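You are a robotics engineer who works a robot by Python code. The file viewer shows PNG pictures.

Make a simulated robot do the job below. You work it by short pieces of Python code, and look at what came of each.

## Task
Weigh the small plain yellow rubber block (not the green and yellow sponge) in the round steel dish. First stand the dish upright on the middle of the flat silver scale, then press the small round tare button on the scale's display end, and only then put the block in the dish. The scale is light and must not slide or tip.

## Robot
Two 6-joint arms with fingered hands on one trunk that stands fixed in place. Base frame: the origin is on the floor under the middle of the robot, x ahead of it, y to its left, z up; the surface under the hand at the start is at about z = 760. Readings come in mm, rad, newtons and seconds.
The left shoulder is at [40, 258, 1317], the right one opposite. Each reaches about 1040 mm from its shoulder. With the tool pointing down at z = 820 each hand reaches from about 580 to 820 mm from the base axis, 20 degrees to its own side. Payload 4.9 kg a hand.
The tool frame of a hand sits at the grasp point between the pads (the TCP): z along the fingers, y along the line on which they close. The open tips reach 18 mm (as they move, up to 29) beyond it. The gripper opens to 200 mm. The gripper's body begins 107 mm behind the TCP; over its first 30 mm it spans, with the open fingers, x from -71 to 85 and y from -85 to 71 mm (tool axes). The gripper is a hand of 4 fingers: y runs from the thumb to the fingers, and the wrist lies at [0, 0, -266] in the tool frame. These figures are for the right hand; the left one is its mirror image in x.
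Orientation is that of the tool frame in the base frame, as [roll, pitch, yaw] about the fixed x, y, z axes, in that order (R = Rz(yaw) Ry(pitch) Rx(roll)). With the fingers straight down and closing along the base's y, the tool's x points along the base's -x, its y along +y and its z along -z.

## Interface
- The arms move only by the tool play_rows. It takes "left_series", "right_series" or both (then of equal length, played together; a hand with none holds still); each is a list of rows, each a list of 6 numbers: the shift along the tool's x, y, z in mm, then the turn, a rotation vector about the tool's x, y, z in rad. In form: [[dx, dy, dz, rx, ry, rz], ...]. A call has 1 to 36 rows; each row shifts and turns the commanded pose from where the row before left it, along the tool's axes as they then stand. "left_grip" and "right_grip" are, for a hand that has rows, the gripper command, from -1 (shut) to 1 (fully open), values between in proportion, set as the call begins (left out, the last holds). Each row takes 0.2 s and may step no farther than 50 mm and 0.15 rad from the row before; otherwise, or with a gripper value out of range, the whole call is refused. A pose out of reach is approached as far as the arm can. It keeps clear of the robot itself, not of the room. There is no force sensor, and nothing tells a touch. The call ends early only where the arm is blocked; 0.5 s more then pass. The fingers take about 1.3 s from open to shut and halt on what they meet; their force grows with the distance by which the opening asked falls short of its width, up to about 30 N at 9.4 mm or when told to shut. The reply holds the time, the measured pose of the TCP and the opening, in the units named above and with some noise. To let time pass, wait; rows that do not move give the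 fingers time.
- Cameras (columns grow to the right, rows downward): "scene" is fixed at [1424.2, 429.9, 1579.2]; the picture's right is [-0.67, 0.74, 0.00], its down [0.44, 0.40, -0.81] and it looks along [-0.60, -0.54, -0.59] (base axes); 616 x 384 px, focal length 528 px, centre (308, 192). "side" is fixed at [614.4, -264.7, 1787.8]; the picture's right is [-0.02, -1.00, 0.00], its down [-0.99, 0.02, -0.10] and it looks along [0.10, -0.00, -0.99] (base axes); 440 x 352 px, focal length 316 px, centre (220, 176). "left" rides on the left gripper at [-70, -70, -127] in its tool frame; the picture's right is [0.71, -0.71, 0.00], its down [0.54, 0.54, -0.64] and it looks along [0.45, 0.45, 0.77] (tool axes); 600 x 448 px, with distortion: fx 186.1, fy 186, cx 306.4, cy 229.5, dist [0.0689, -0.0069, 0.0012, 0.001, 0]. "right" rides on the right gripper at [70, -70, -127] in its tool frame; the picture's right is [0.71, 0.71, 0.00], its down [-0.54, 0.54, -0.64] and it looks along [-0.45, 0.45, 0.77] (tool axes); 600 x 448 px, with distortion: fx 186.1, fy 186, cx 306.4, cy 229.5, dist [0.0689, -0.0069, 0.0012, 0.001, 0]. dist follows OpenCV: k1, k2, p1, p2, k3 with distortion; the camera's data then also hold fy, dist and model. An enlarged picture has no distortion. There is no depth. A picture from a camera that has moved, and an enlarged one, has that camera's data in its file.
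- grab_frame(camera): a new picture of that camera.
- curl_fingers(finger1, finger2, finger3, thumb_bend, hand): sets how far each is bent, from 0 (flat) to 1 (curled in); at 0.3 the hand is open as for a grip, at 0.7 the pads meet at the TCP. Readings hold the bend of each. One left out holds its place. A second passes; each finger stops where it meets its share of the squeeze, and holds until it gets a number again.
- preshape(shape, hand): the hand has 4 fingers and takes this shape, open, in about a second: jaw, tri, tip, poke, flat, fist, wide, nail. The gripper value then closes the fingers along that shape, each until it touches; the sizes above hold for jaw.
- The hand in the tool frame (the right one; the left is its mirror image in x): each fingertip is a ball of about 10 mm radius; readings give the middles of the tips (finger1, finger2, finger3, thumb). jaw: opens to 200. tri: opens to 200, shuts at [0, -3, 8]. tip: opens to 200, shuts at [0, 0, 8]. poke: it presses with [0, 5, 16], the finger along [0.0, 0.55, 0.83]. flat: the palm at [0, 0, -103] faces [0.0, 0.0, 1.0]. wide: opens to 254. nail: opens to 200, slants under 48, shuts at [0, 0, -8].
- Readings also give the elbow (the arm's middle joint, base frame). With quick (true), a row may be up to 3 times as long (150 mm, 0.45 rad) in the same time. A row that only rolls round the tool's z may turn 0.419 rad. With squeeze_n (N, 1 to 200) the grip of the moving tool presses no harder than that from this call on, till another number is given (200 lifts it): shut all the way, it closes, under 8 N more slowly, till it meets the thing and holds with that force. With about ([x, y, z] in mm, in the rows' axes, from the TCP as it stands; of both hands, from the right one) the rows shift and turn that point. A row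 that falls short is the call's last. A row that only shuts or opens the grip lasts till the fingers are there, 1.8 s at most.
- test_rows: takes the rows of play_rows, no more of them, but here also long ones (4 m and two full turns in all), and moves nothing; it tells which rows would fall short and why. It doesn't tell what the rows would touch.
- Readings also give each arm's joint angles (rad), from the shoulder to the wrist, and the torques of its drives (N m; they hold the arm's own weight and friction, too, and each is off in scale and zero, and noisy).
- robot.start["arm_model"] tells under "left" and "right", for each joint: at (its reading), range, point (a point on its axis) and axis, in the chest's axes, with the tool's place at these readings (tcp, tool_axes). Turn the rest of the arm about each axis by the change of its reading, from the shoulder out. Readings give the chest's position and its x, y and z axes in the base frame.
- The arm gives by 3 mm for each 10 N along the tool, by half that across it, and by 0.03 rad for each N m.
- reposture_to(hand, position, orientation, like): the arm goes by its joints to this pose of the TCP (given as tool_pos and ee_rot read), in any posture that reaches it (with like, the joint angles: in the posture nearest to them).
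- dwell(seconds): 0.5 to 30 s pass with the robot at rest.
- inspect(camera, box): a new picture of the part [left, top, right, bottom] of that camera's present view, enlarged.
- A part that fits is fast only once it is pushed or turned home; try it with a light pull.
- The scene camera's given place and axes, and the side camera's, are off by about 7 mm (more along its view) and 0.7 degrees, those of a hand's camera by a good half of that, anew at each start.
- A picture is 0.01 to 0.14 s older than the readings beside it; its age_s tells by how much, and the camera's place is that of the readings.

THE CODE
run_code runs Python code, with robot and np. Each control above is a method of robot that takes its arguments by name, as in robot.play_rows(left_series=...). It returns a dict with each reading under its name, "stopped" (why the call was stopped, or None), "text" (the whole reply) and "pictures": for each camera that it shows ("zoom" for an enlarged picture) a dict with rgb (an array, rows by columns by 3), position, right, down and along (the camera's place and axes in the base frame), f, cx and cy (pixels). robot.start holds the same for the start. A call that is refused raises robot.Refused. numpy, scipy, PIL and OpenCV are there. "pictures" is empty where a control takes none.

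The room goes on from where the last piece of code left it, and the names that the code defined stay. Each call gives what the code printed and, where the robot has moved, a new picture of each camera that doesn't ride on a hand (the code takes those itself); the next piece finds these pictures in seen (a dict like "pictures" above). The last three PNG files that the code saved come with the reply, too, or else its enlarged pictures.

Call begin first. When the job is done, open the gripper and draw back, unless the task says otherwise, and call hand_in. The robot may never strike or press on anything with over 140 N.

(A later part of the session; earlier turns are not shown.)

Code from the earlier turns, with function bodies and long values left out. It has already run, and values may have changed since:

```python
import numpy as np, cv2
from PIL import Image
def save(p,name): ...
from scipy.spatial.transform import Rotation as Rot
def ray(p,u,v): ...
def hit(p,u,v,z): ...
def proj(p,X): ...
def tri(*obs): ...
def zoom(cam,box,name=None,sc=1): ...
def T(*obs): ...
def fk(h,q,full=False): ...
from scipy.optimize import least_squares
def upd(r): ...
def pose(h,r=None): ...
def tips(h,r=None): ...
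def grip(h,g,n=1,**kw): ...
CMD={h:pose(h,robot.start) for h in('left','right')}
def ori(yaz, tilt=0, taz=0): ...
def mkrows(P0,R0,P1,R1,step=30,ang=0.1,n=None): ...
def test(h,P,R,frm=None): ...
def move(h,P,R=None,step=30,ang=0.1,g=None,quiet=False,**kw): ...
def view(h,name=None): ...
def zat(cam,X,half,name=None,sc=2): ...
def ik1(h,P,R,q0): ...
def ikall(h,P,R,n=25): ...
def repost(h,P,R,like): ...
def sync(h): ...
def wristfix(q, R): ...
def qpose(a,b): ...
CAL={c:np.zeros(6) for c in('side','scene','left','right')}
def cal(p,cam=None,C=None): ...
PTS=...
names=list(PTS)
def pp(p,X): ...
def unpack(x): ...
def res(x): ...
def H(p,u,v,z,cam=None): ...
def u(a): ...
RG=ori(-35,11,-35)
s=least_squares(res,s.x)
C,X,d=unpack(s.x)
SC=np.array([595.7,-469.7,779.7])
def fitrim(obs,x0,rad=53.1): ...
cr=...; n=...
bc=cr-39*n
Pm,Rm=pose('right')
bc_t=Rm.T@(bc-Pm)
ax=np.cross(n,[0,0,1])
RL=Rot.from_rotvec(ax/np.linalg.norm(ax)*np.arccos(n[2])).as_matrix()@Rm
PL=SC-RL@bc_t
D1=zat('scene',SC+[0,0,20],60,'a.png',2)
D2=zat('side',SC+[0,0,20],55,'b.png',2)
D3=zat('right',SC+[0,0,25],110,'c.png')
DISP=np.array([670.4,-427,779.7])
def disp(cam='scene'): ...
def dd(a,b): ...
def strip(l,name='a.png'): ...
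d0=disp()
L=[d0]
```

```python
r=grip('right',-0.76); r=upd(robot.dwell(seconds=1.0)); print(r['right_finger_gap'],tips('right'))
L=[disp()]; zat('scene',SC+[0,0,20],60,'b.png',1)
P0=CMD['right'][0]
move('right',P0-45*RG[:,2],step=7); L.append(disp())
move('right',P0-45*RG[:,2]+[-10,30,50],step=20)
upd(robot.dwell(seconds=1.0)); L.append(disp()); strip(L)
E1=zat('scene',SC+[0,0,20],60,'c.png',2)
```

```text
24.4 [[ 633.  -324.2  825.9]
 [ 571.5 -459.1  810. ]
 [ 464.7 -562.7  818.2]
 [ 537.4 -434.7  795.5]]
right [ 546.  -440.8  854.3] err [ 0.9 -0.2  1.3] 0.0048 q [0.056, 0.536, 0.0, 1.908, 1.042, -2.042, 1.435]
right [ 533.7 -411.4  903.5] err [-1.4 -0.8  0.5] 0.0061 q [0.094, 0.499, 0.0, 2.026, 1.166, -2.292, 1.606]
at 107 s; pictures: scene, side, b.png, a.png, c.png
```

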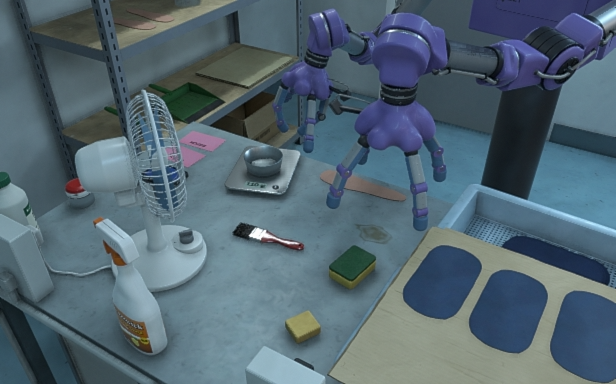

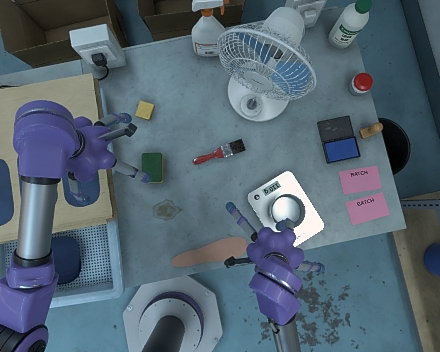

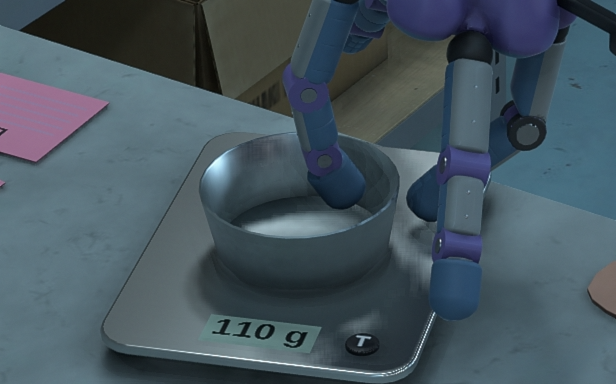

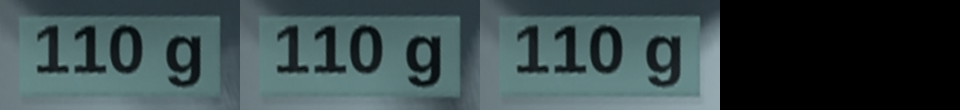

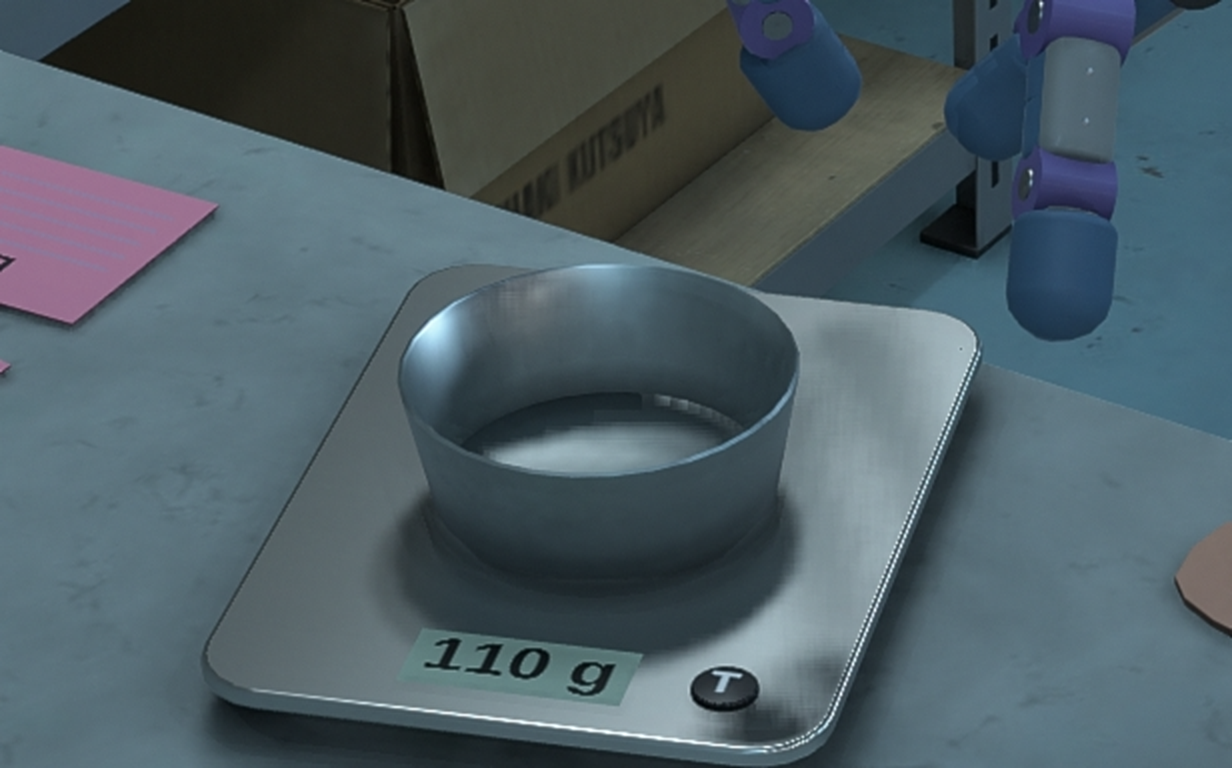

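```python
BTN=X[names.index('btn')].copy();print(BTN)
RB=ori(-73)
print(test('right',BTN+[0,0,120],RB), test('right',BTN+[0,0,18],RB))
move('right',BTN+[0,0,125],RB)
r=upd(robot.preshape(shape='poke',hand='right')); r=upd(robot.dwell(seconds=1))
move('right',BTN+[0,0,18+30],RB,step=15)
r=upd(robot.dwell(seconds=0.6));print(r['right_fingertips'],tips('right'))
F1=zat('scene',BTN+[0,0,30],60,'a.png',2); F2=zat('right',BTN+[0,0,15],80,'b.png',2); view('right','c.png');
```

```text
[ 642.96722031 -379.70376112  780.91093385]
every row is in reach
right fingertips at the last pose, as now bent (base frame): [[783.0, -337.0, 915.0], [650.0, -401.0, 894.0], [504.0, -423.0, 915.0], [637.0, -359.0, 894.0]] every row is in reach
right fingertips at the last pose, as now bent (base frame): [[783.0, -337.0, 813.0], [649.0, -401.0, 792.0], [503.0, -423.0, 813.0], [637.0, -359.0, 792.0]]
right [ 641.9 -378.3  907.3] err [-1.1  1.4  1.4] 0.0078 q [0.593, 0.26, 0.0, 1.401, 1.365, -2.677, 2.36]
right [ 643.8 -380.   829.2] err [ 0.8 -0.3  0.3] 0.0046 q [0.539, 0.239, 0.0, 1.288, 1.068, -2.325, 2.065]
[[34.6, 0.3, -38.1], [0.1, 34.5, -39.7], [-34.4, 0.4, -38.4], [-0.2, 0.1, 7.4]] [[ 677.  -370.3  867.4]
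 [ 653.9 -413.1  869.1]
 [ 611.  -390.5  867.9]
 [ 643.5 -380.3  822. ]]
at 114 s; pictures: scene, side, a.png, b.png, c.png
```

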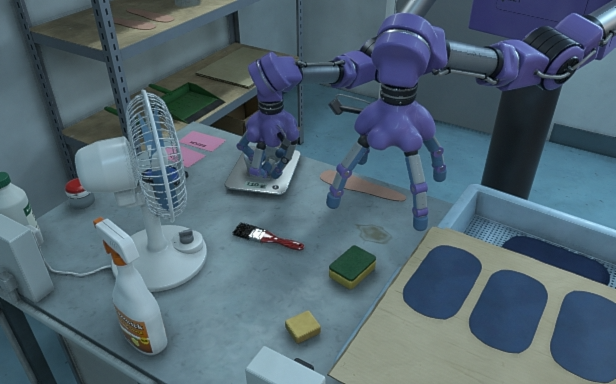

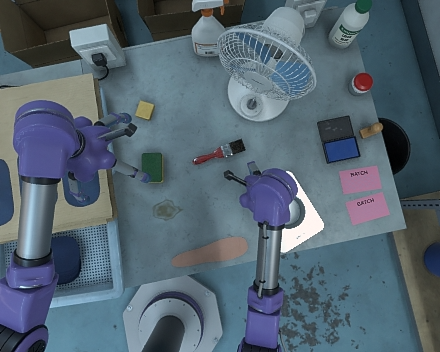

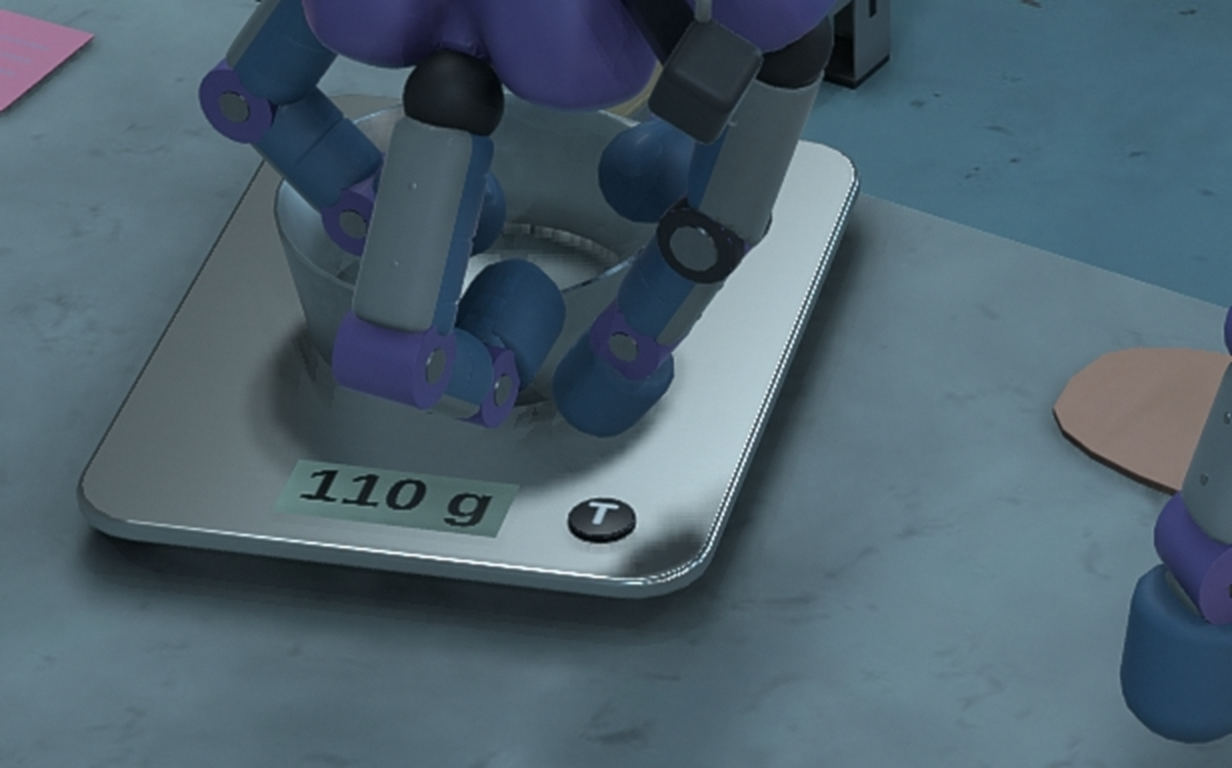

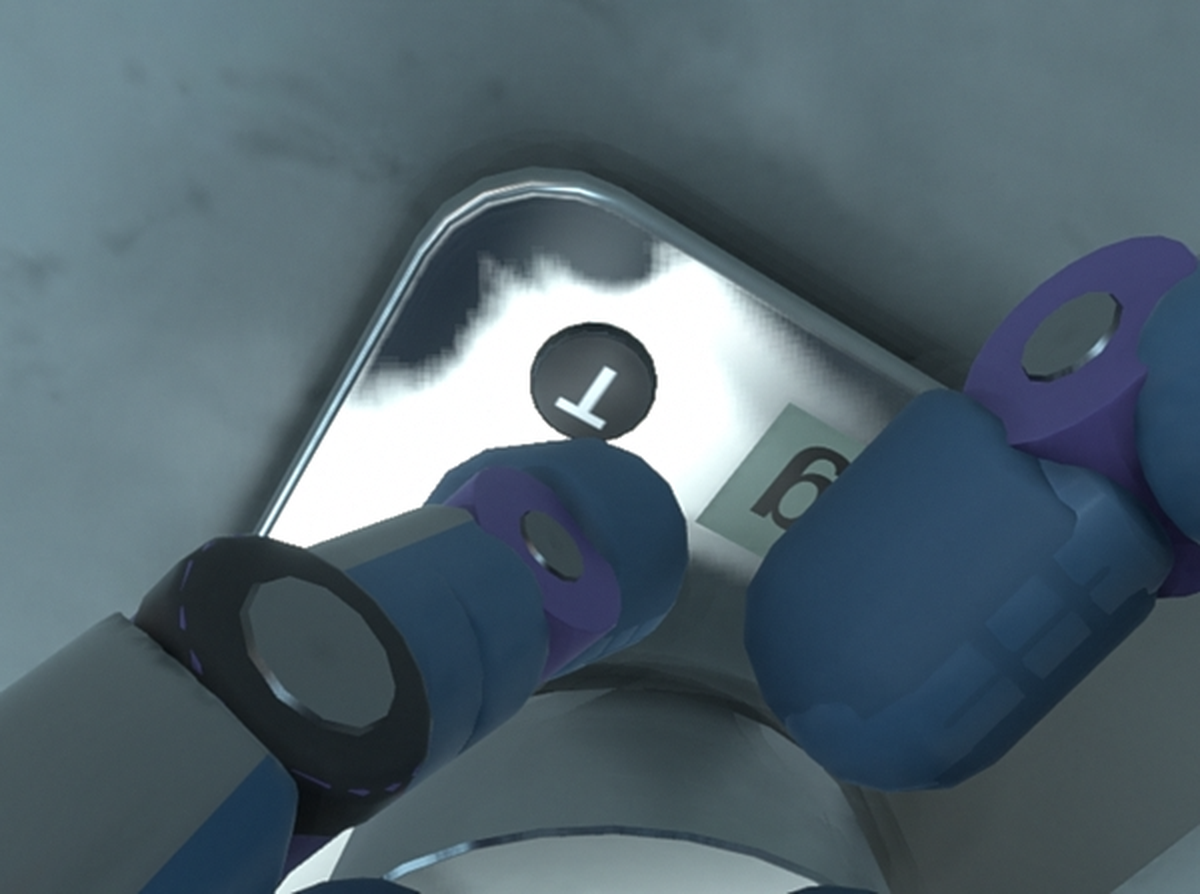

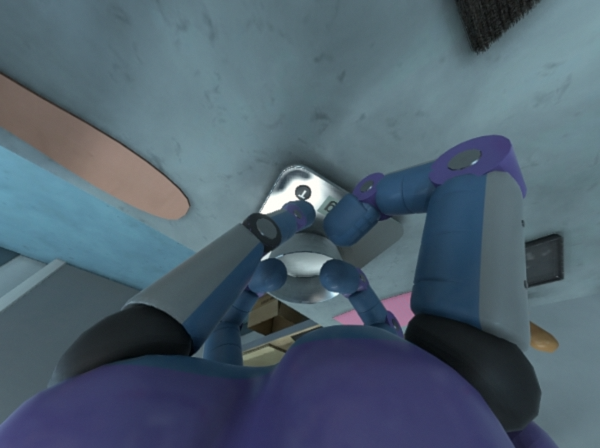

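```python
F2['cam']='right'
PTS['btn'].append((F2,593,386)); PTS['c4'].append((F2,789,403)); PTS['c3'].append((F2,696,521))
s=least_squares(res,s.x);C,X,d=unpack(s.x);CAL.update(C)
sd=np.sqrt(np.diag(np.linalg.inv(s.jac.T@s.jac)))
print('rms',np.sqrt(np.mean(s.fun**2)))
for n,P,e in zip(names,X,sd[24:].tolist()[2::3]): print(n,P.round(1),round(e,1))
print('dish',d.round(1))
BTN=X[0].copy()
move('right',BTN+[0,0,18+7],RB,step=6)
r=upd(robot.dwell(seconds=0.6));print(r['right_fingertips'],tips('right'))
F1=zat('scene',BTN+[0,0,15],45,'a.png',2); F3=zat('right',BTN+[0,0,15],80,'b.png',2)
```

```text
rms 0.4940405057664461
btn [ 642.8 -379.9  781.4] 1.9
c1 [ 695.3 -447.   780.2] 1.9
c2 [ 674.7 -458.9  780.1] 1.9
c3 [ 645.2 -407.4  780.2] 1.9
c4 [ 665.6 -395.6  780.2] 1.9
k1 [ 722.1 -652.9  763.4] 2.1
k2 [ 647.3 -662.6  763.1] 2.1
k3 [ 620.7 -667.7  763.2] 2.1
k4 [ 547.2 -686.9  763.2] 2.1
b1 [966.5  -7.  782.8] 2.2
b2 [952.1 -50.9 782.7] 2.2
b3 [903.4 -34.9 782.7] 2.3
b4 [917.4   8.9 782.7] 2.3
dish [ 802.9 -496.5  801.7   53.   766.    44.7  762.7   45.6]
right [ 642.2 -379.7  808. ] err [-0.6  0.2  1.6] 0.0055 q [0.52, 0.232, 0.0, 1.262, 1.011, -2.246, 2.011]
[[34.6, 0.3, -38.1], [0.1, 34.5, -39.7], [-34.4, 0.4, -38.4], [-0.2, 0.1, 7.4]] [[ 675.9 -369.8  845.5]
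 [ 652.8 -412.6  847.2]
 [ 609.9 -390.   846. ]
 [ 642.4 -379.8  800.1]]
at 116 s; pictures: scene, side, a.png, b.png
```

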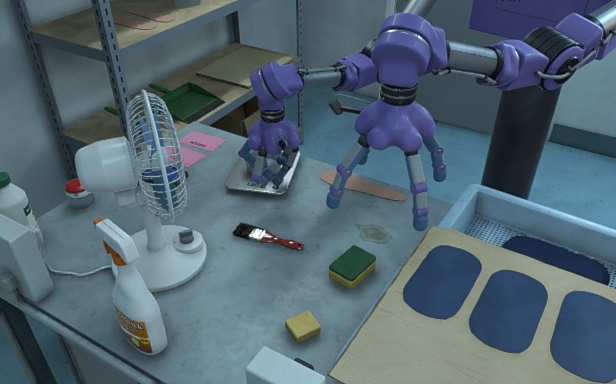

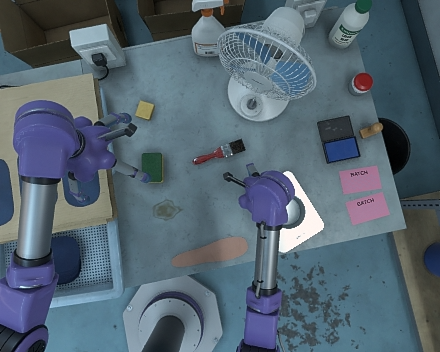

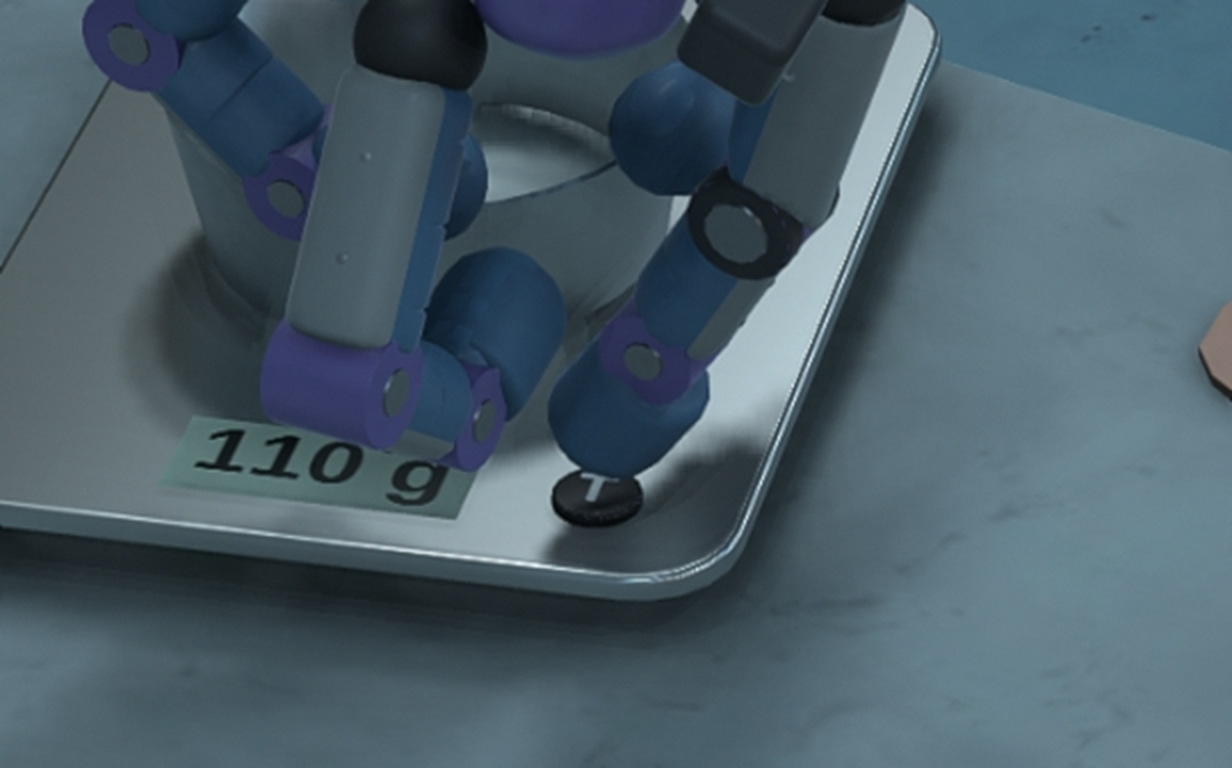

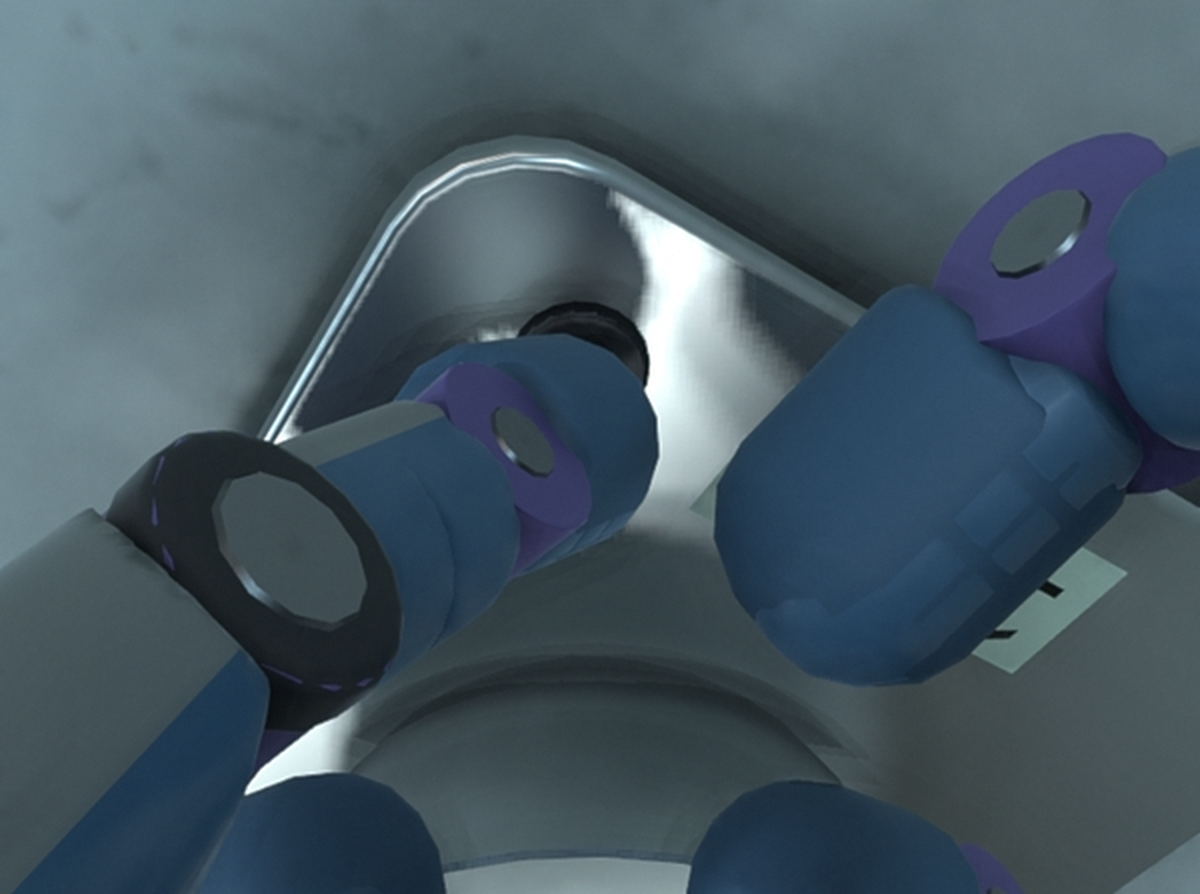

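```python
PB=BTN+3*u(-73)+[0,0,18]
move('right',PB+[0,0,6],RB)
L=[];LB=[]
def btnpic():
    z=zoom('scene',[236,174,288,202]); return cv2.resize(np.asarray(z['rgb']).astype(np.uint8),(462,288))
def grid(l,name,n=3):
    l=list(l)
    while len(l)%n: l.append(l[0]*0)
    Image.fromarray(np.vstack([np.hstack(l[i:i+n]) for i in range(0,len(l),n)])).save(name)
for h in (4,3,2,1,0):
    move('right',PB+[0,0,h],RB,quiet=True); r=upd(robot.dwell(seconds=0.6))
    print(h,r['right_tool_pos'],r['right_fingertips'][3],r['right_joint torques'])
    LB.append(btnpic())
grid(LB,'a.png')
```

```text
right [ 642.3 -382.2  805.8] err [-1.3  0.6  0.4] 0.0044 q [0.524, 0.237, 0.0, 1.253, 1.007, -2.239, 2.002]
4 [642.7, -381.1, 803.9] [-0.2, 0.1, 7.4] [25.95, 3.59, 2.01, 11.8, 0.33, 0.11, 0.02]
3 [643.3, -384.1, 803.6] [-0.2, 0.1, 7.4] [25.46, 4.17, 1.95, 11.73, 0.25, 0.07, 0.02]
2 [643.3, -382.5, 803.4] [-0.2, 0.1, 7.4] [25.82, 3.83, 2.16, 12.04, 0.28, 0.08, 0.0]
1 [643.3, -383.2, 801.4] [-0.2, 0.1, 7.4] [25.93, 3.89, 2.17, 11.76, 0.27, 0.1, 0.02]
0 [643.9, -382.4, 799.8] [-0.2, 0.1, 7.4] [26.14, 3.48, 2.12, 11.78, 0.22, 0.09, 0.02]
at 122 s; pictures: scene, side, a.png
```

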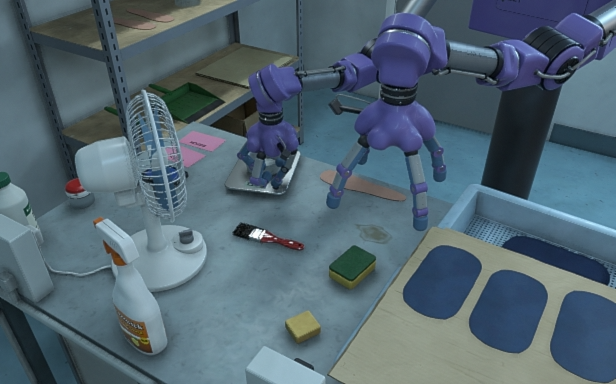

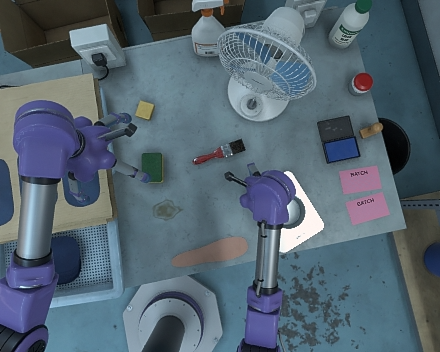

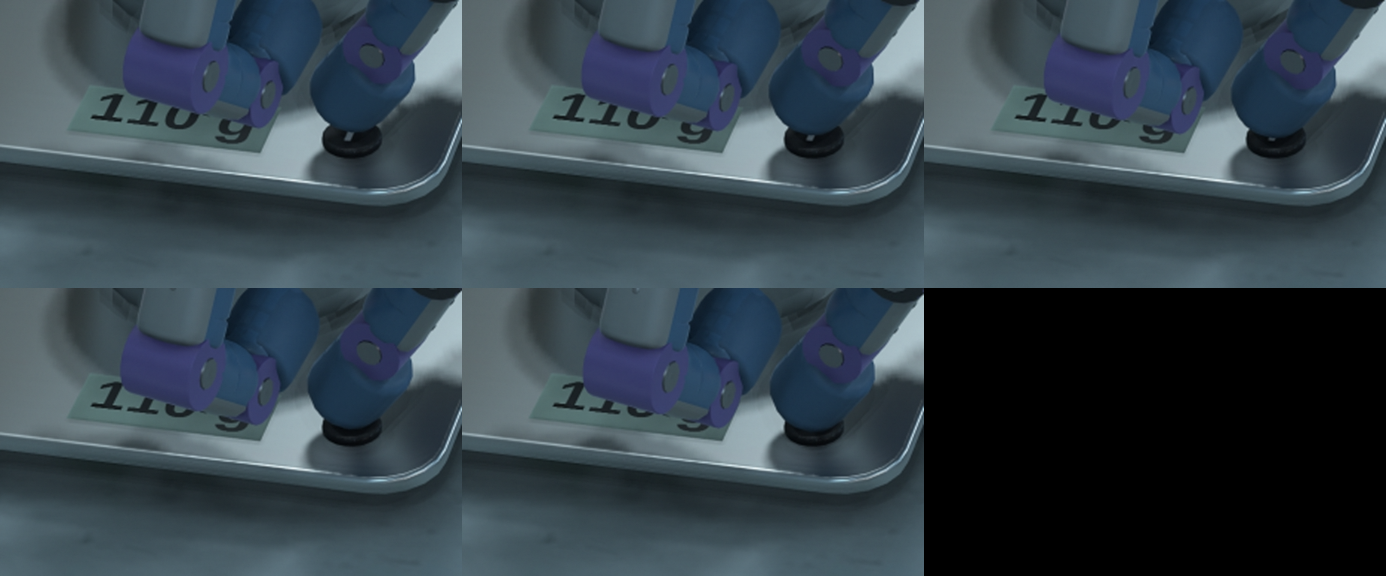

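```python
def dig(im):
    g=im[95:132,88:125].mean(2); return g/np.median(g)
ref=dig(LB[-1]);LB=[]
for h in (-1,-2,-3):
    move('right',PB+[0,0,h],RB,quiet=True); r=upd(robot.dwell(seconds=0.6))
    LB.append(btnpic()); e=np.mean(np.abs(dig(LB[-1])-ref)>0.3)
    print(h,r['right_tool_pos'],r['right_fingertips'][3],r['right_joint torques'],e)
    if e>0.1: break
grid(LB,'a.png'); zat('right',BTN+[0,0,10],80,'b.png',1);
```

```text
-1 [642.8, -383.5, 799.6] [-0.2, 0.1, 7.4] [25.9, 4.16, 1.94, 11.61, 0.33, 0.05, 0.01] 0.0029218407596785976
-2 [642.9, -384.1, 799.9] [-0.2, -0.4, 7.4] [25.76, 3.97, 2.16, 11.85, 0.3, 0.1, -0.01] 0.0
-3 [642.9, -384.1, 799.3] [0.1, 0.5, 8.0] [25.12, 4.0, 2.13, 11.25, 0.34, 0.12, -0.03] 0.0007304601899196494
at 125 s; pictures: scene, side, a.png, b.png
```

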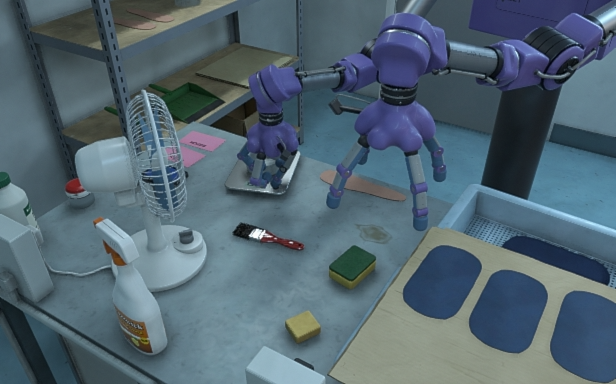

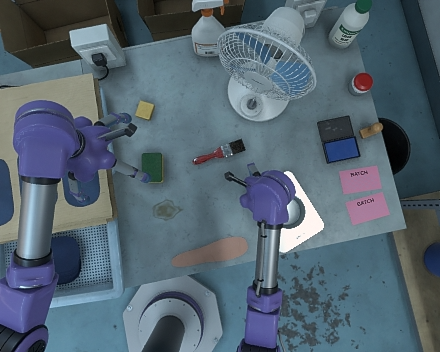

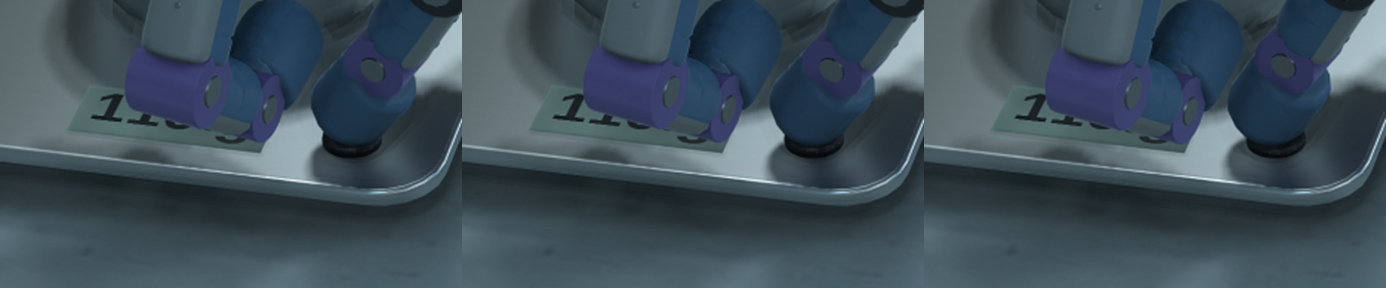

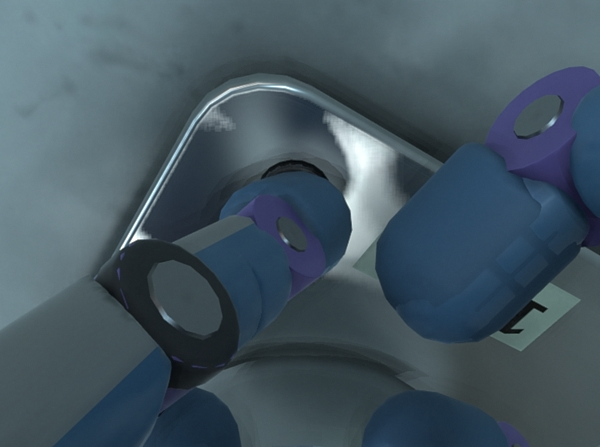

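```python
LB=[]
for h in (-4,-5,-6):
    move('right',PB+[0,0,h],RB,quiet=True); r=upd(robot.dwell(seconds=0.6))
    LB.append(btnpic()); e=np.mean(np.abs(dig(LB[-1])-ref)>0.3)
    print(h,r['right_tool_pos'],r['right_fingertips'][3],r['right_joint torques'],e)
    if e>0.1: break
grid(LB,'a.png'); zat('right',BTN+[0,0,10],80,'b.png',1);
```

```text
-4 [642.7, -382.8, 798.4] [-0.3, -0.2, 7.9] [24.47, 3.46, 1.84, 10.98, 0.39, 0.19, 0.0] 0.0
-5 [642.7, -382.5, 798.3] [-0.3, -0.2, 7.9] [23.47, 3.0, 1.87, 10.08, 0.08, 0.33, 0.02] 0.0
-6 [642.8, -382.4, 798.2] [0.4, 0.5, 8.2] [22.79, 3.71, 2.0, 9.52, 0.2, 0.34, 0.03] 0.0
at 129 s; pictures: scene, side, a.png, b.png
```

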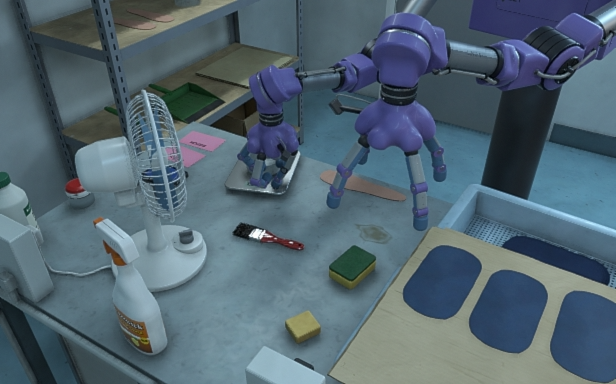

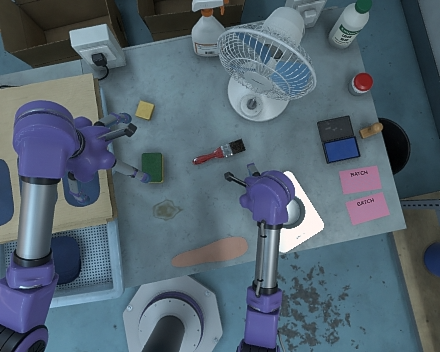

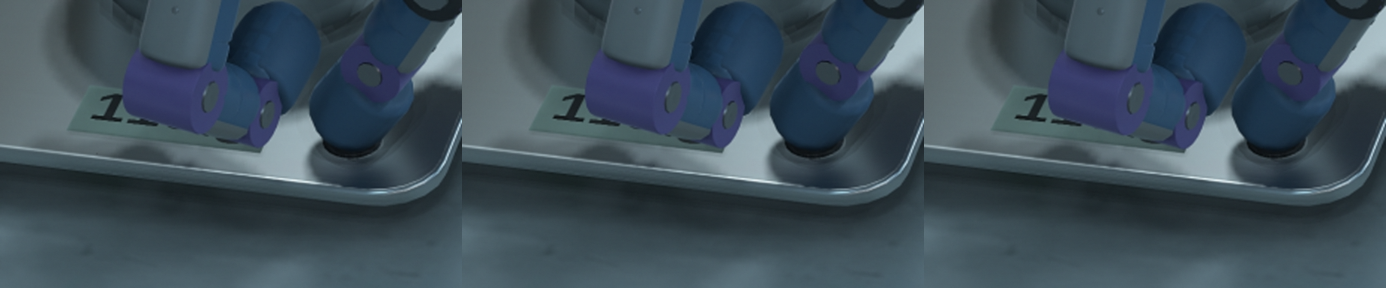

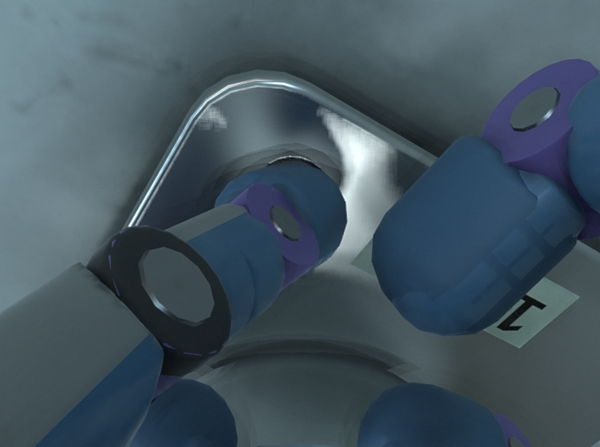

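```python
move('right',PB+[0,0,6],RB,step=3)
L=[disp()]
move('right',PB+[0,0,45],RB,step=12); L.append(disp())
upd(robot.dwell(seconds=2)); L.append(disp()); strip(L)
zat('scene',SC+[0,0,20],60,'b.png',2);
```

```text
right [ 644.1 -384.6  806.1] err [ 0.5 -1.8  0.7] 0.0027 q [0.525, 0.237, 0.0, 1.25, 1.005, -2.234, 1.997]
right [ 643.  -384.1  845.1] err [-0.6 -1.3  0.7] 0.0043 q [0.543, 0.251, 0.0, 1.321, 1.121, -2.386, 2.112]
at 133 s; pictures: scene, side, a.png, b.png
```

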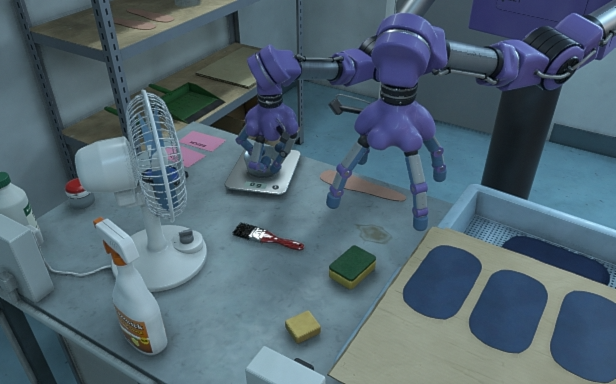

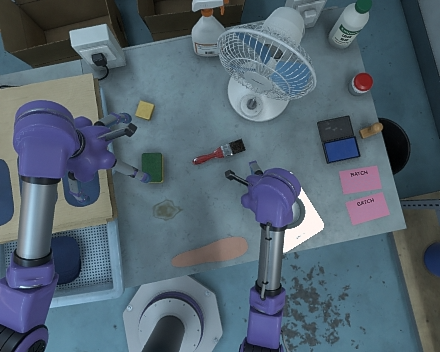

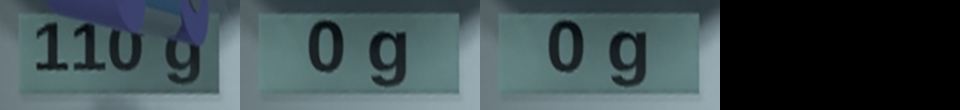

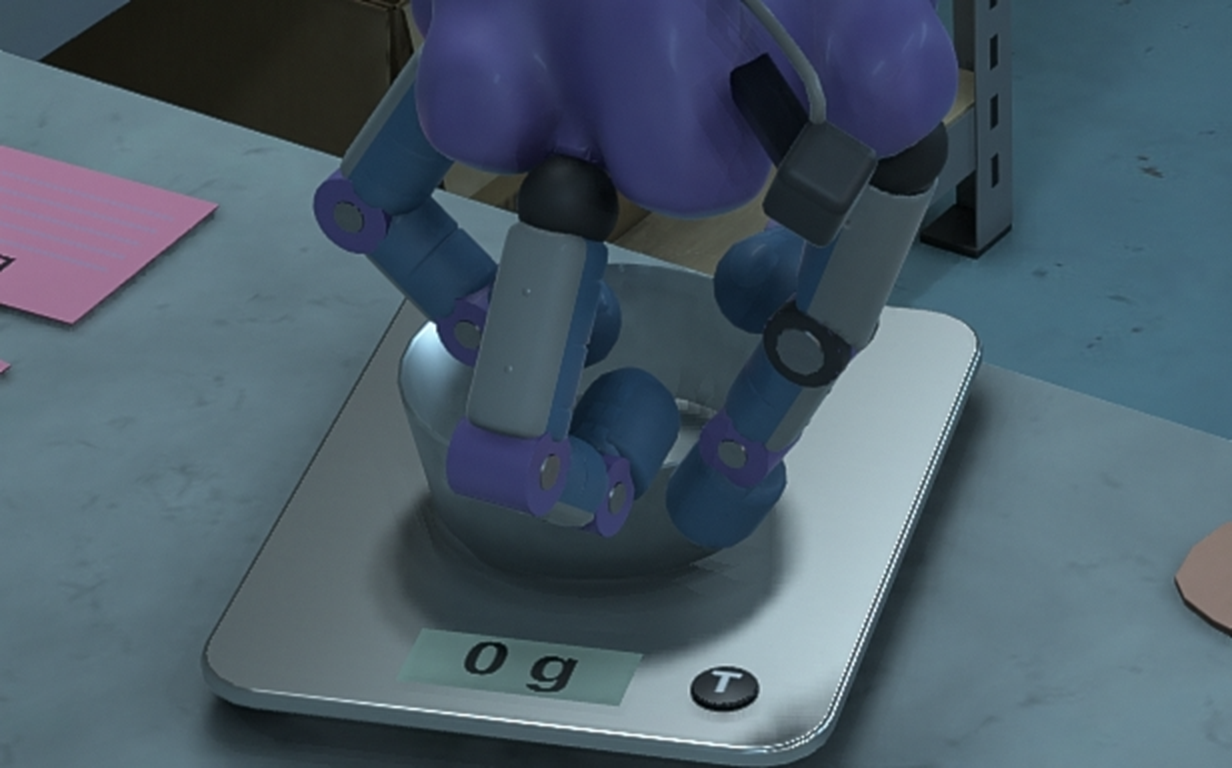

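```python
move('right',PB+[0,0,90],RB,step=25)
print(test('left',[640,330,1080],CMD['left'][1]))
print(test('left',[640,330,1080],ori(63,20,10)))
print(test('right',[690,-260,880],ori(-48,8,0)))
view('left','a.png');
```

```text
right [ 642.9 -382.8  888.5] err [-0.7 -0.  -0.9] 0.0021 q [0.576, 0.262, 0.0, 1.379, 1.272, -2.567, 2.26]
left hand would fall short: row 3, 4, 5, 6, 7, 8, 9, 10, 11, 12 (row 3: joint 5 at its end (1 is at the shoulder); short by 4.0 mm and 0.0 rad; no clear posture reaches the last pose from here; it does with the tool turned by [0.471, -0.227, 0.0] rad about the base axes)
left fingertips at the last pose, as now bent (base frame): [[739.0, 282.0, 1071.0], [689.0, 429.0, 1071.0], [542.0, 380.0, 1071.0], [591.0, 232.0, 1071.0]]
left hand would fall short: row 5, 6, 7, 8, 9, 10, 11, 12 (row 5: joint 5 at its end (1 is at the shoulder); short by 26.0 mm and 0.017 rad; no clear posture reaches the last pose from here; it does with the tool turned by [0.227, -0.122, 0.07] rad about the base axes)
left fingertips at the last pose, as now bent (base frame): [[736.0, 280.0, 1101.0], [689.0, 429.0, 1093.0], [550.0, 382.0, 1040.0], [597.0, 234.0, 1048.0]]
every row is in reach
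right fingertips at the last pose, as now bent (base frame): [[710.0, -237.0, 922.0], [707.0, -285.0, 923.0], [660.0, -283.0, 916.0], [691.0, -260.0, 873.0]]
at 134 s; pictures: scene, side, a.png
```

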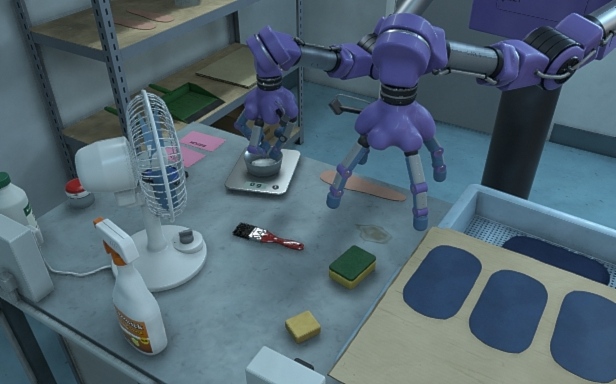

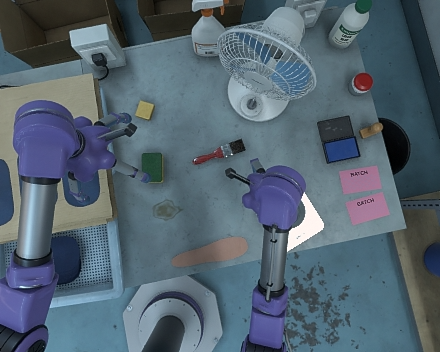

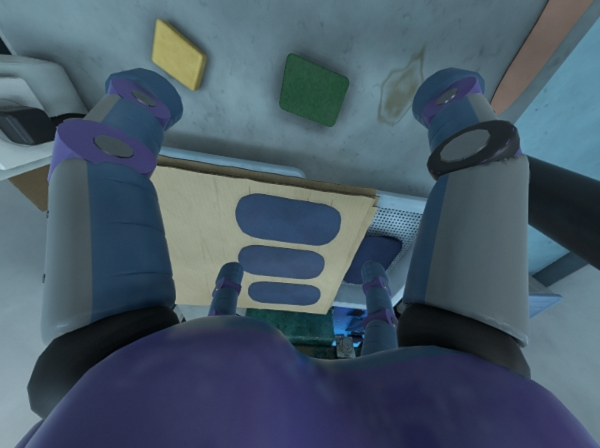

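```python
RLp=ori(63.6,25,0)
t=test('left',[800,310,1050],RLp);print(t)
if t.startswith('every'):
    move('left',[800,310,1050],RLp)
move('right',[690,-250,890],ori(-48,0,0))
upd(robot.preshape(shape='jaw',hand='right'));upd(robot.dwell(seconds=0.6))
def curl(h='right',wait=0.8,**k):
    upd(robot.curl_fingers(hand=h,**k)); r=upd(robot.dwell(seconds=wait)); print(k,r[h+'_bend'],r[h+'_fingertips']); return r
ims=[]
def hp():
    z=zat('scene',pose('right')[0]+[0,0,45],62); ims.append(cv2.resize(np.asarray(z['rgb']).astype(np.uint8),(462,288)))
curl(finger3=1.0);hp()
for b in (0.4,0.5,0.56,0.6):
    curl(finger2=b,thumb_bend=b);hp()
grid(ims,'a.png')
```

```text
every row is in reach
left fingertips at the last pose, as now bent (base frame): [[893.0, 262.0, 1083.0], [848.0, 409.0, 1062.0], [715.0, 360.0, 999.0], [759.0, 212.0, 1021.0]]
left [ 800.7  309.6 1048.3] err [ 0.7 -0.4 -1.7] 0.0008 q [0.846, 0.103, 0.0, 1.314, 0.836, -2.14, 1.826]
right [ 689.  -249.8  890.5] err [-1.   0.2  0.5] 0.0056 q [0.696, -0.017, 0.0, 1.223, 0.96, -2.491, 1.817]
{'finger3': 1.0} [0.3, 0.3, 0.62, 0.32] [[110.0, 0.2, 7.2], [0.2, 109.7, 7.4], [-29.8, 0.8, 8.3], [-0.5, -109.6, 7.6]]
{'finger2': 0.4, 'thumb_bend': 0.4} [0.3, 0.4, 0.97, 0.41] [[110.0, 0.2, 7.2], [0.1, 84.9, 7.7], [27.6, -0.5, -50.3], [-0.2, -85.5, 8.5]]
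{'finger2': 0.5, 'thumb_bend': 0.5} [0.3, 0.5, 1.0, 0.5] [[110.0, 0.2, 7.2], [1.0, 60.6, 7.4], [25.8, 0.0, -57.3], [0.5, -59.7, 7.9]]
{'finger2': 0.56, 'thumb_bend': 0.56} [0.3, 0.56, 1.0, 0.56] [[110.0, 0.2, 7.2], [-0.3, 45.4, 7.5], [25.8, 0.0, -57.3], [0.2, -44.9, 8.2]]
{'finger2': 0.6, 'thumb_bend': 0.6} [0.3, 0.6, 1.0, 0.6] [[110.0, 0.2, 7.2], [0.0, 34.8, 7.4], [25.8, 0.0, -57.3], [0.2, -35.4, 8.4]]
at 149 s; pictures: scene, side, a.png
```

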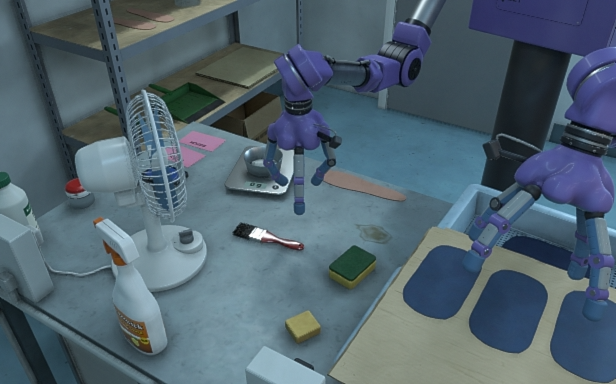

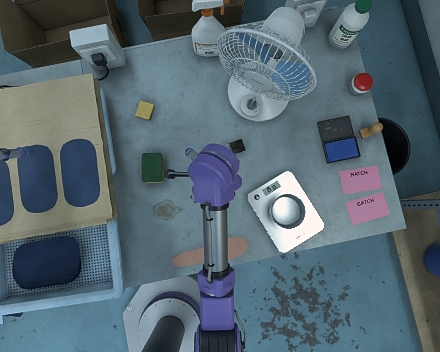

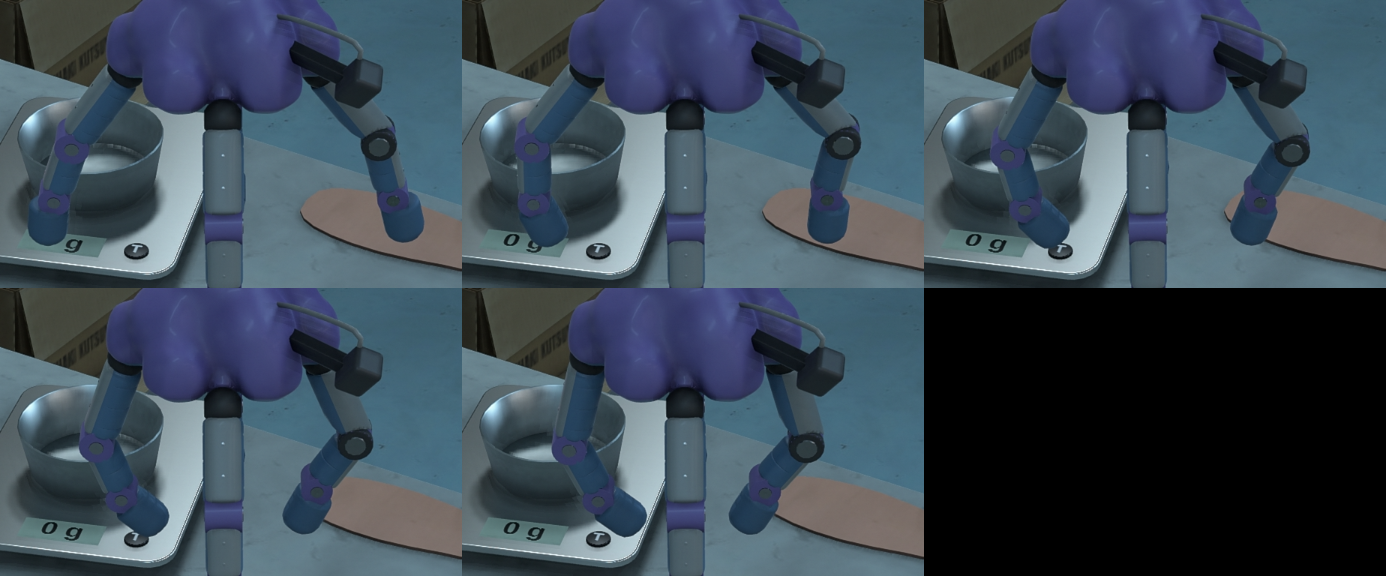

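```python
ims=[]
upd(robot.preshape(shape='jaw',hand='right'));upd(robot.dwell(seconds=0.6))
for sh,gs in (('flat',(None,0,-0.5)),('nail',(-0.45,-0.55)),('wide',(-0.6,))):
    upd(robot.preshape(shape=sh,hand='right'));r=upd(robot.dwell(seconds=0.6))
    for g in gs:
        if g is not None: r=grip('right',g);r=upd(robot.dwell(seconds=0.5))
        print(sh,g,r['right_shape'],r['right_finger_gap'],r['right_fingertips']);hp()
grid(ims,'a.png')
```

```text
flat None flat 195.3 [[31.6, 4.5, 18.6], [-1.3, 36.0, 19.3], [-31.8, 3.2, 17.9], [0.8, 27.0, -10.1]]
flat 0 flat 195.3 [[31.6, 4.5, 18.6], [-0.9, 34.9, 20.1], [-31.8, 3.2, 17.9], [0.8, 27.0, -10.1]]
flat -0.5 flat 195.3 [[31.6, 4.5, 18.6], [-0.9, 34.9, 20.1], [-31.8, 3.2, 17.9], [0.8, 27.0, -10.1]]
nail -0.45 nail 54.2 [[145.1, -0.4, -11.8], [0.1, 36.3, -4.1], [-143.3, -0.3, -10.7], [0.6, -36.8, -3.2]]
nail -0.55 nail 47.2 [[143.9, 0.1, -11.7], [0.2, 31.8, -7.0], [-142.5, -0.1, -9.1], [-0.6, -32.8, -7.4]]
wide -0.6 wide 51.1 [[34.9, 0.3, 7.9], [0.8, 35.1, 7.5], [-35.4, 0.2, 8.1], [-0.5, -35.4, 7.6]]
at 176 s; pictures: scene, side, a.png
```

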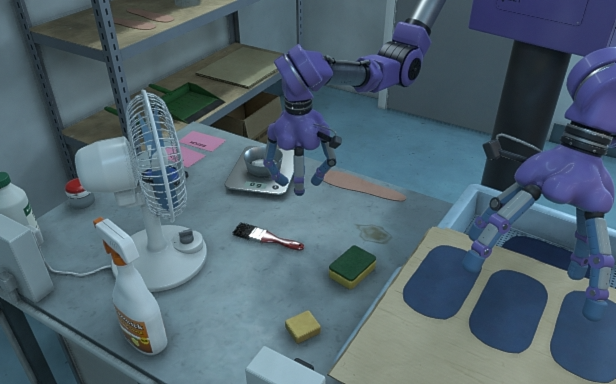

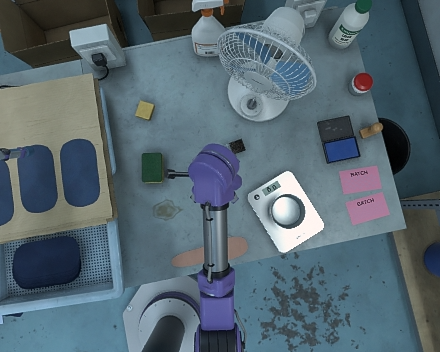

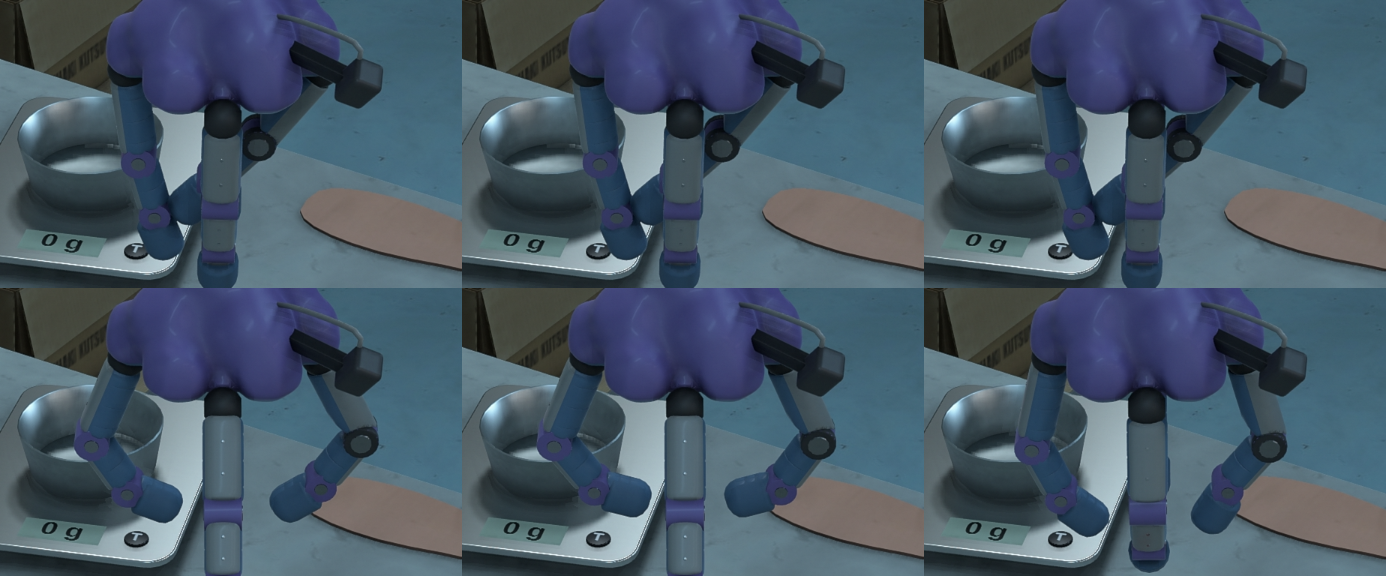

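```python
upd(robot.preshape(shape='jaw',hand='right'));r=upd(robot.dwell(seconds=0.6));print(r['right_joint angles'])
SH=np.array([40,-258.1,1317.])
BC=np.array([934.9,-21,783.])
TIP={'f1':np.array([110,0,8.]),'f2':np.array([0,110,8.]),'f3':np.array([-110,0,8.]),'th':np.array([0,-110,8.])}
def reachpose(Tp,f,pitch,az):
    # tool z at azimuth az, pitch below level, finger f lowest, its tip centre at Tp
    z=np.cos(np.radians(pitch))*u(az)-np.sin(np.radians(pitch))*np.array([0,0,1.]); dn=-np.sin(np.radians(pitch))*u(az)-np.cos(np.radians(pitch))*np.array([0,0,1.])
    a=TIP[f]*[1,1,0]/110; A=np.stack([a,np.cross([0,0,1],a),[0,0,1]],1); B=np.stack([dn,np.cross(z,dn),z],1); R=B@A.T
    return np.array(Tp,float)-R@TIP[f],R
for f in TIP:
    P,R=reachpose(BC+[0,0,11],f,8,14.8); print(f,P.round(),np.linalg.norm(P-266*R[:,2]-SH).round(1))
    for q in ikall('right',P,R,14): print('   ',q.round(2),fk('right',q,True)[2][3].round())
```

```text
[0.695, -0.016, 0.0, 1.227, 0.963, -2.489, 1.817]
f1 [942. -19. 904.] 768.0
    [ 0.83 -0.23  0.    0.41 -0.42  0.21 -1.43] [ 330. -173. 1095.]
    [ 0.83 -0.23  0.    0.41  2.83 -0.21  1.81] [ 330. -173. 1095.]
f2 [942. -19. 904.] 768.0
    [ 0.83 -0.23  0.    0.41 -0.42  0.21 -3.  ] [ 330. -173. 1095.]
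    [ 0.83 -0.23  0.    0.41  2.83 -0.21  0.24] [ 330. -173. 1095.]
f3 [942. -19. 904.] 768.0
    [ 0.83 -0.23  0.    0.41 -0.42  0.21  1.71] [ 330. -173. 1095.]
    [ 0.83 -0.23  0.    0.41  2.83 -0.21 -1.33] [ 330. -173. 1095.]
th [942. -19. 904.] 768.0
    [ 0.83 -0.23  0.    0.41 -0.42  0.21  0.14] [ 330. -173. 1095.]
    [ 0.83 -0.23  0.    0.41  2.83 -0.21 -2.9 ] [ 330. -173. 1095.]
at 177 s; pictures: scene, side
```

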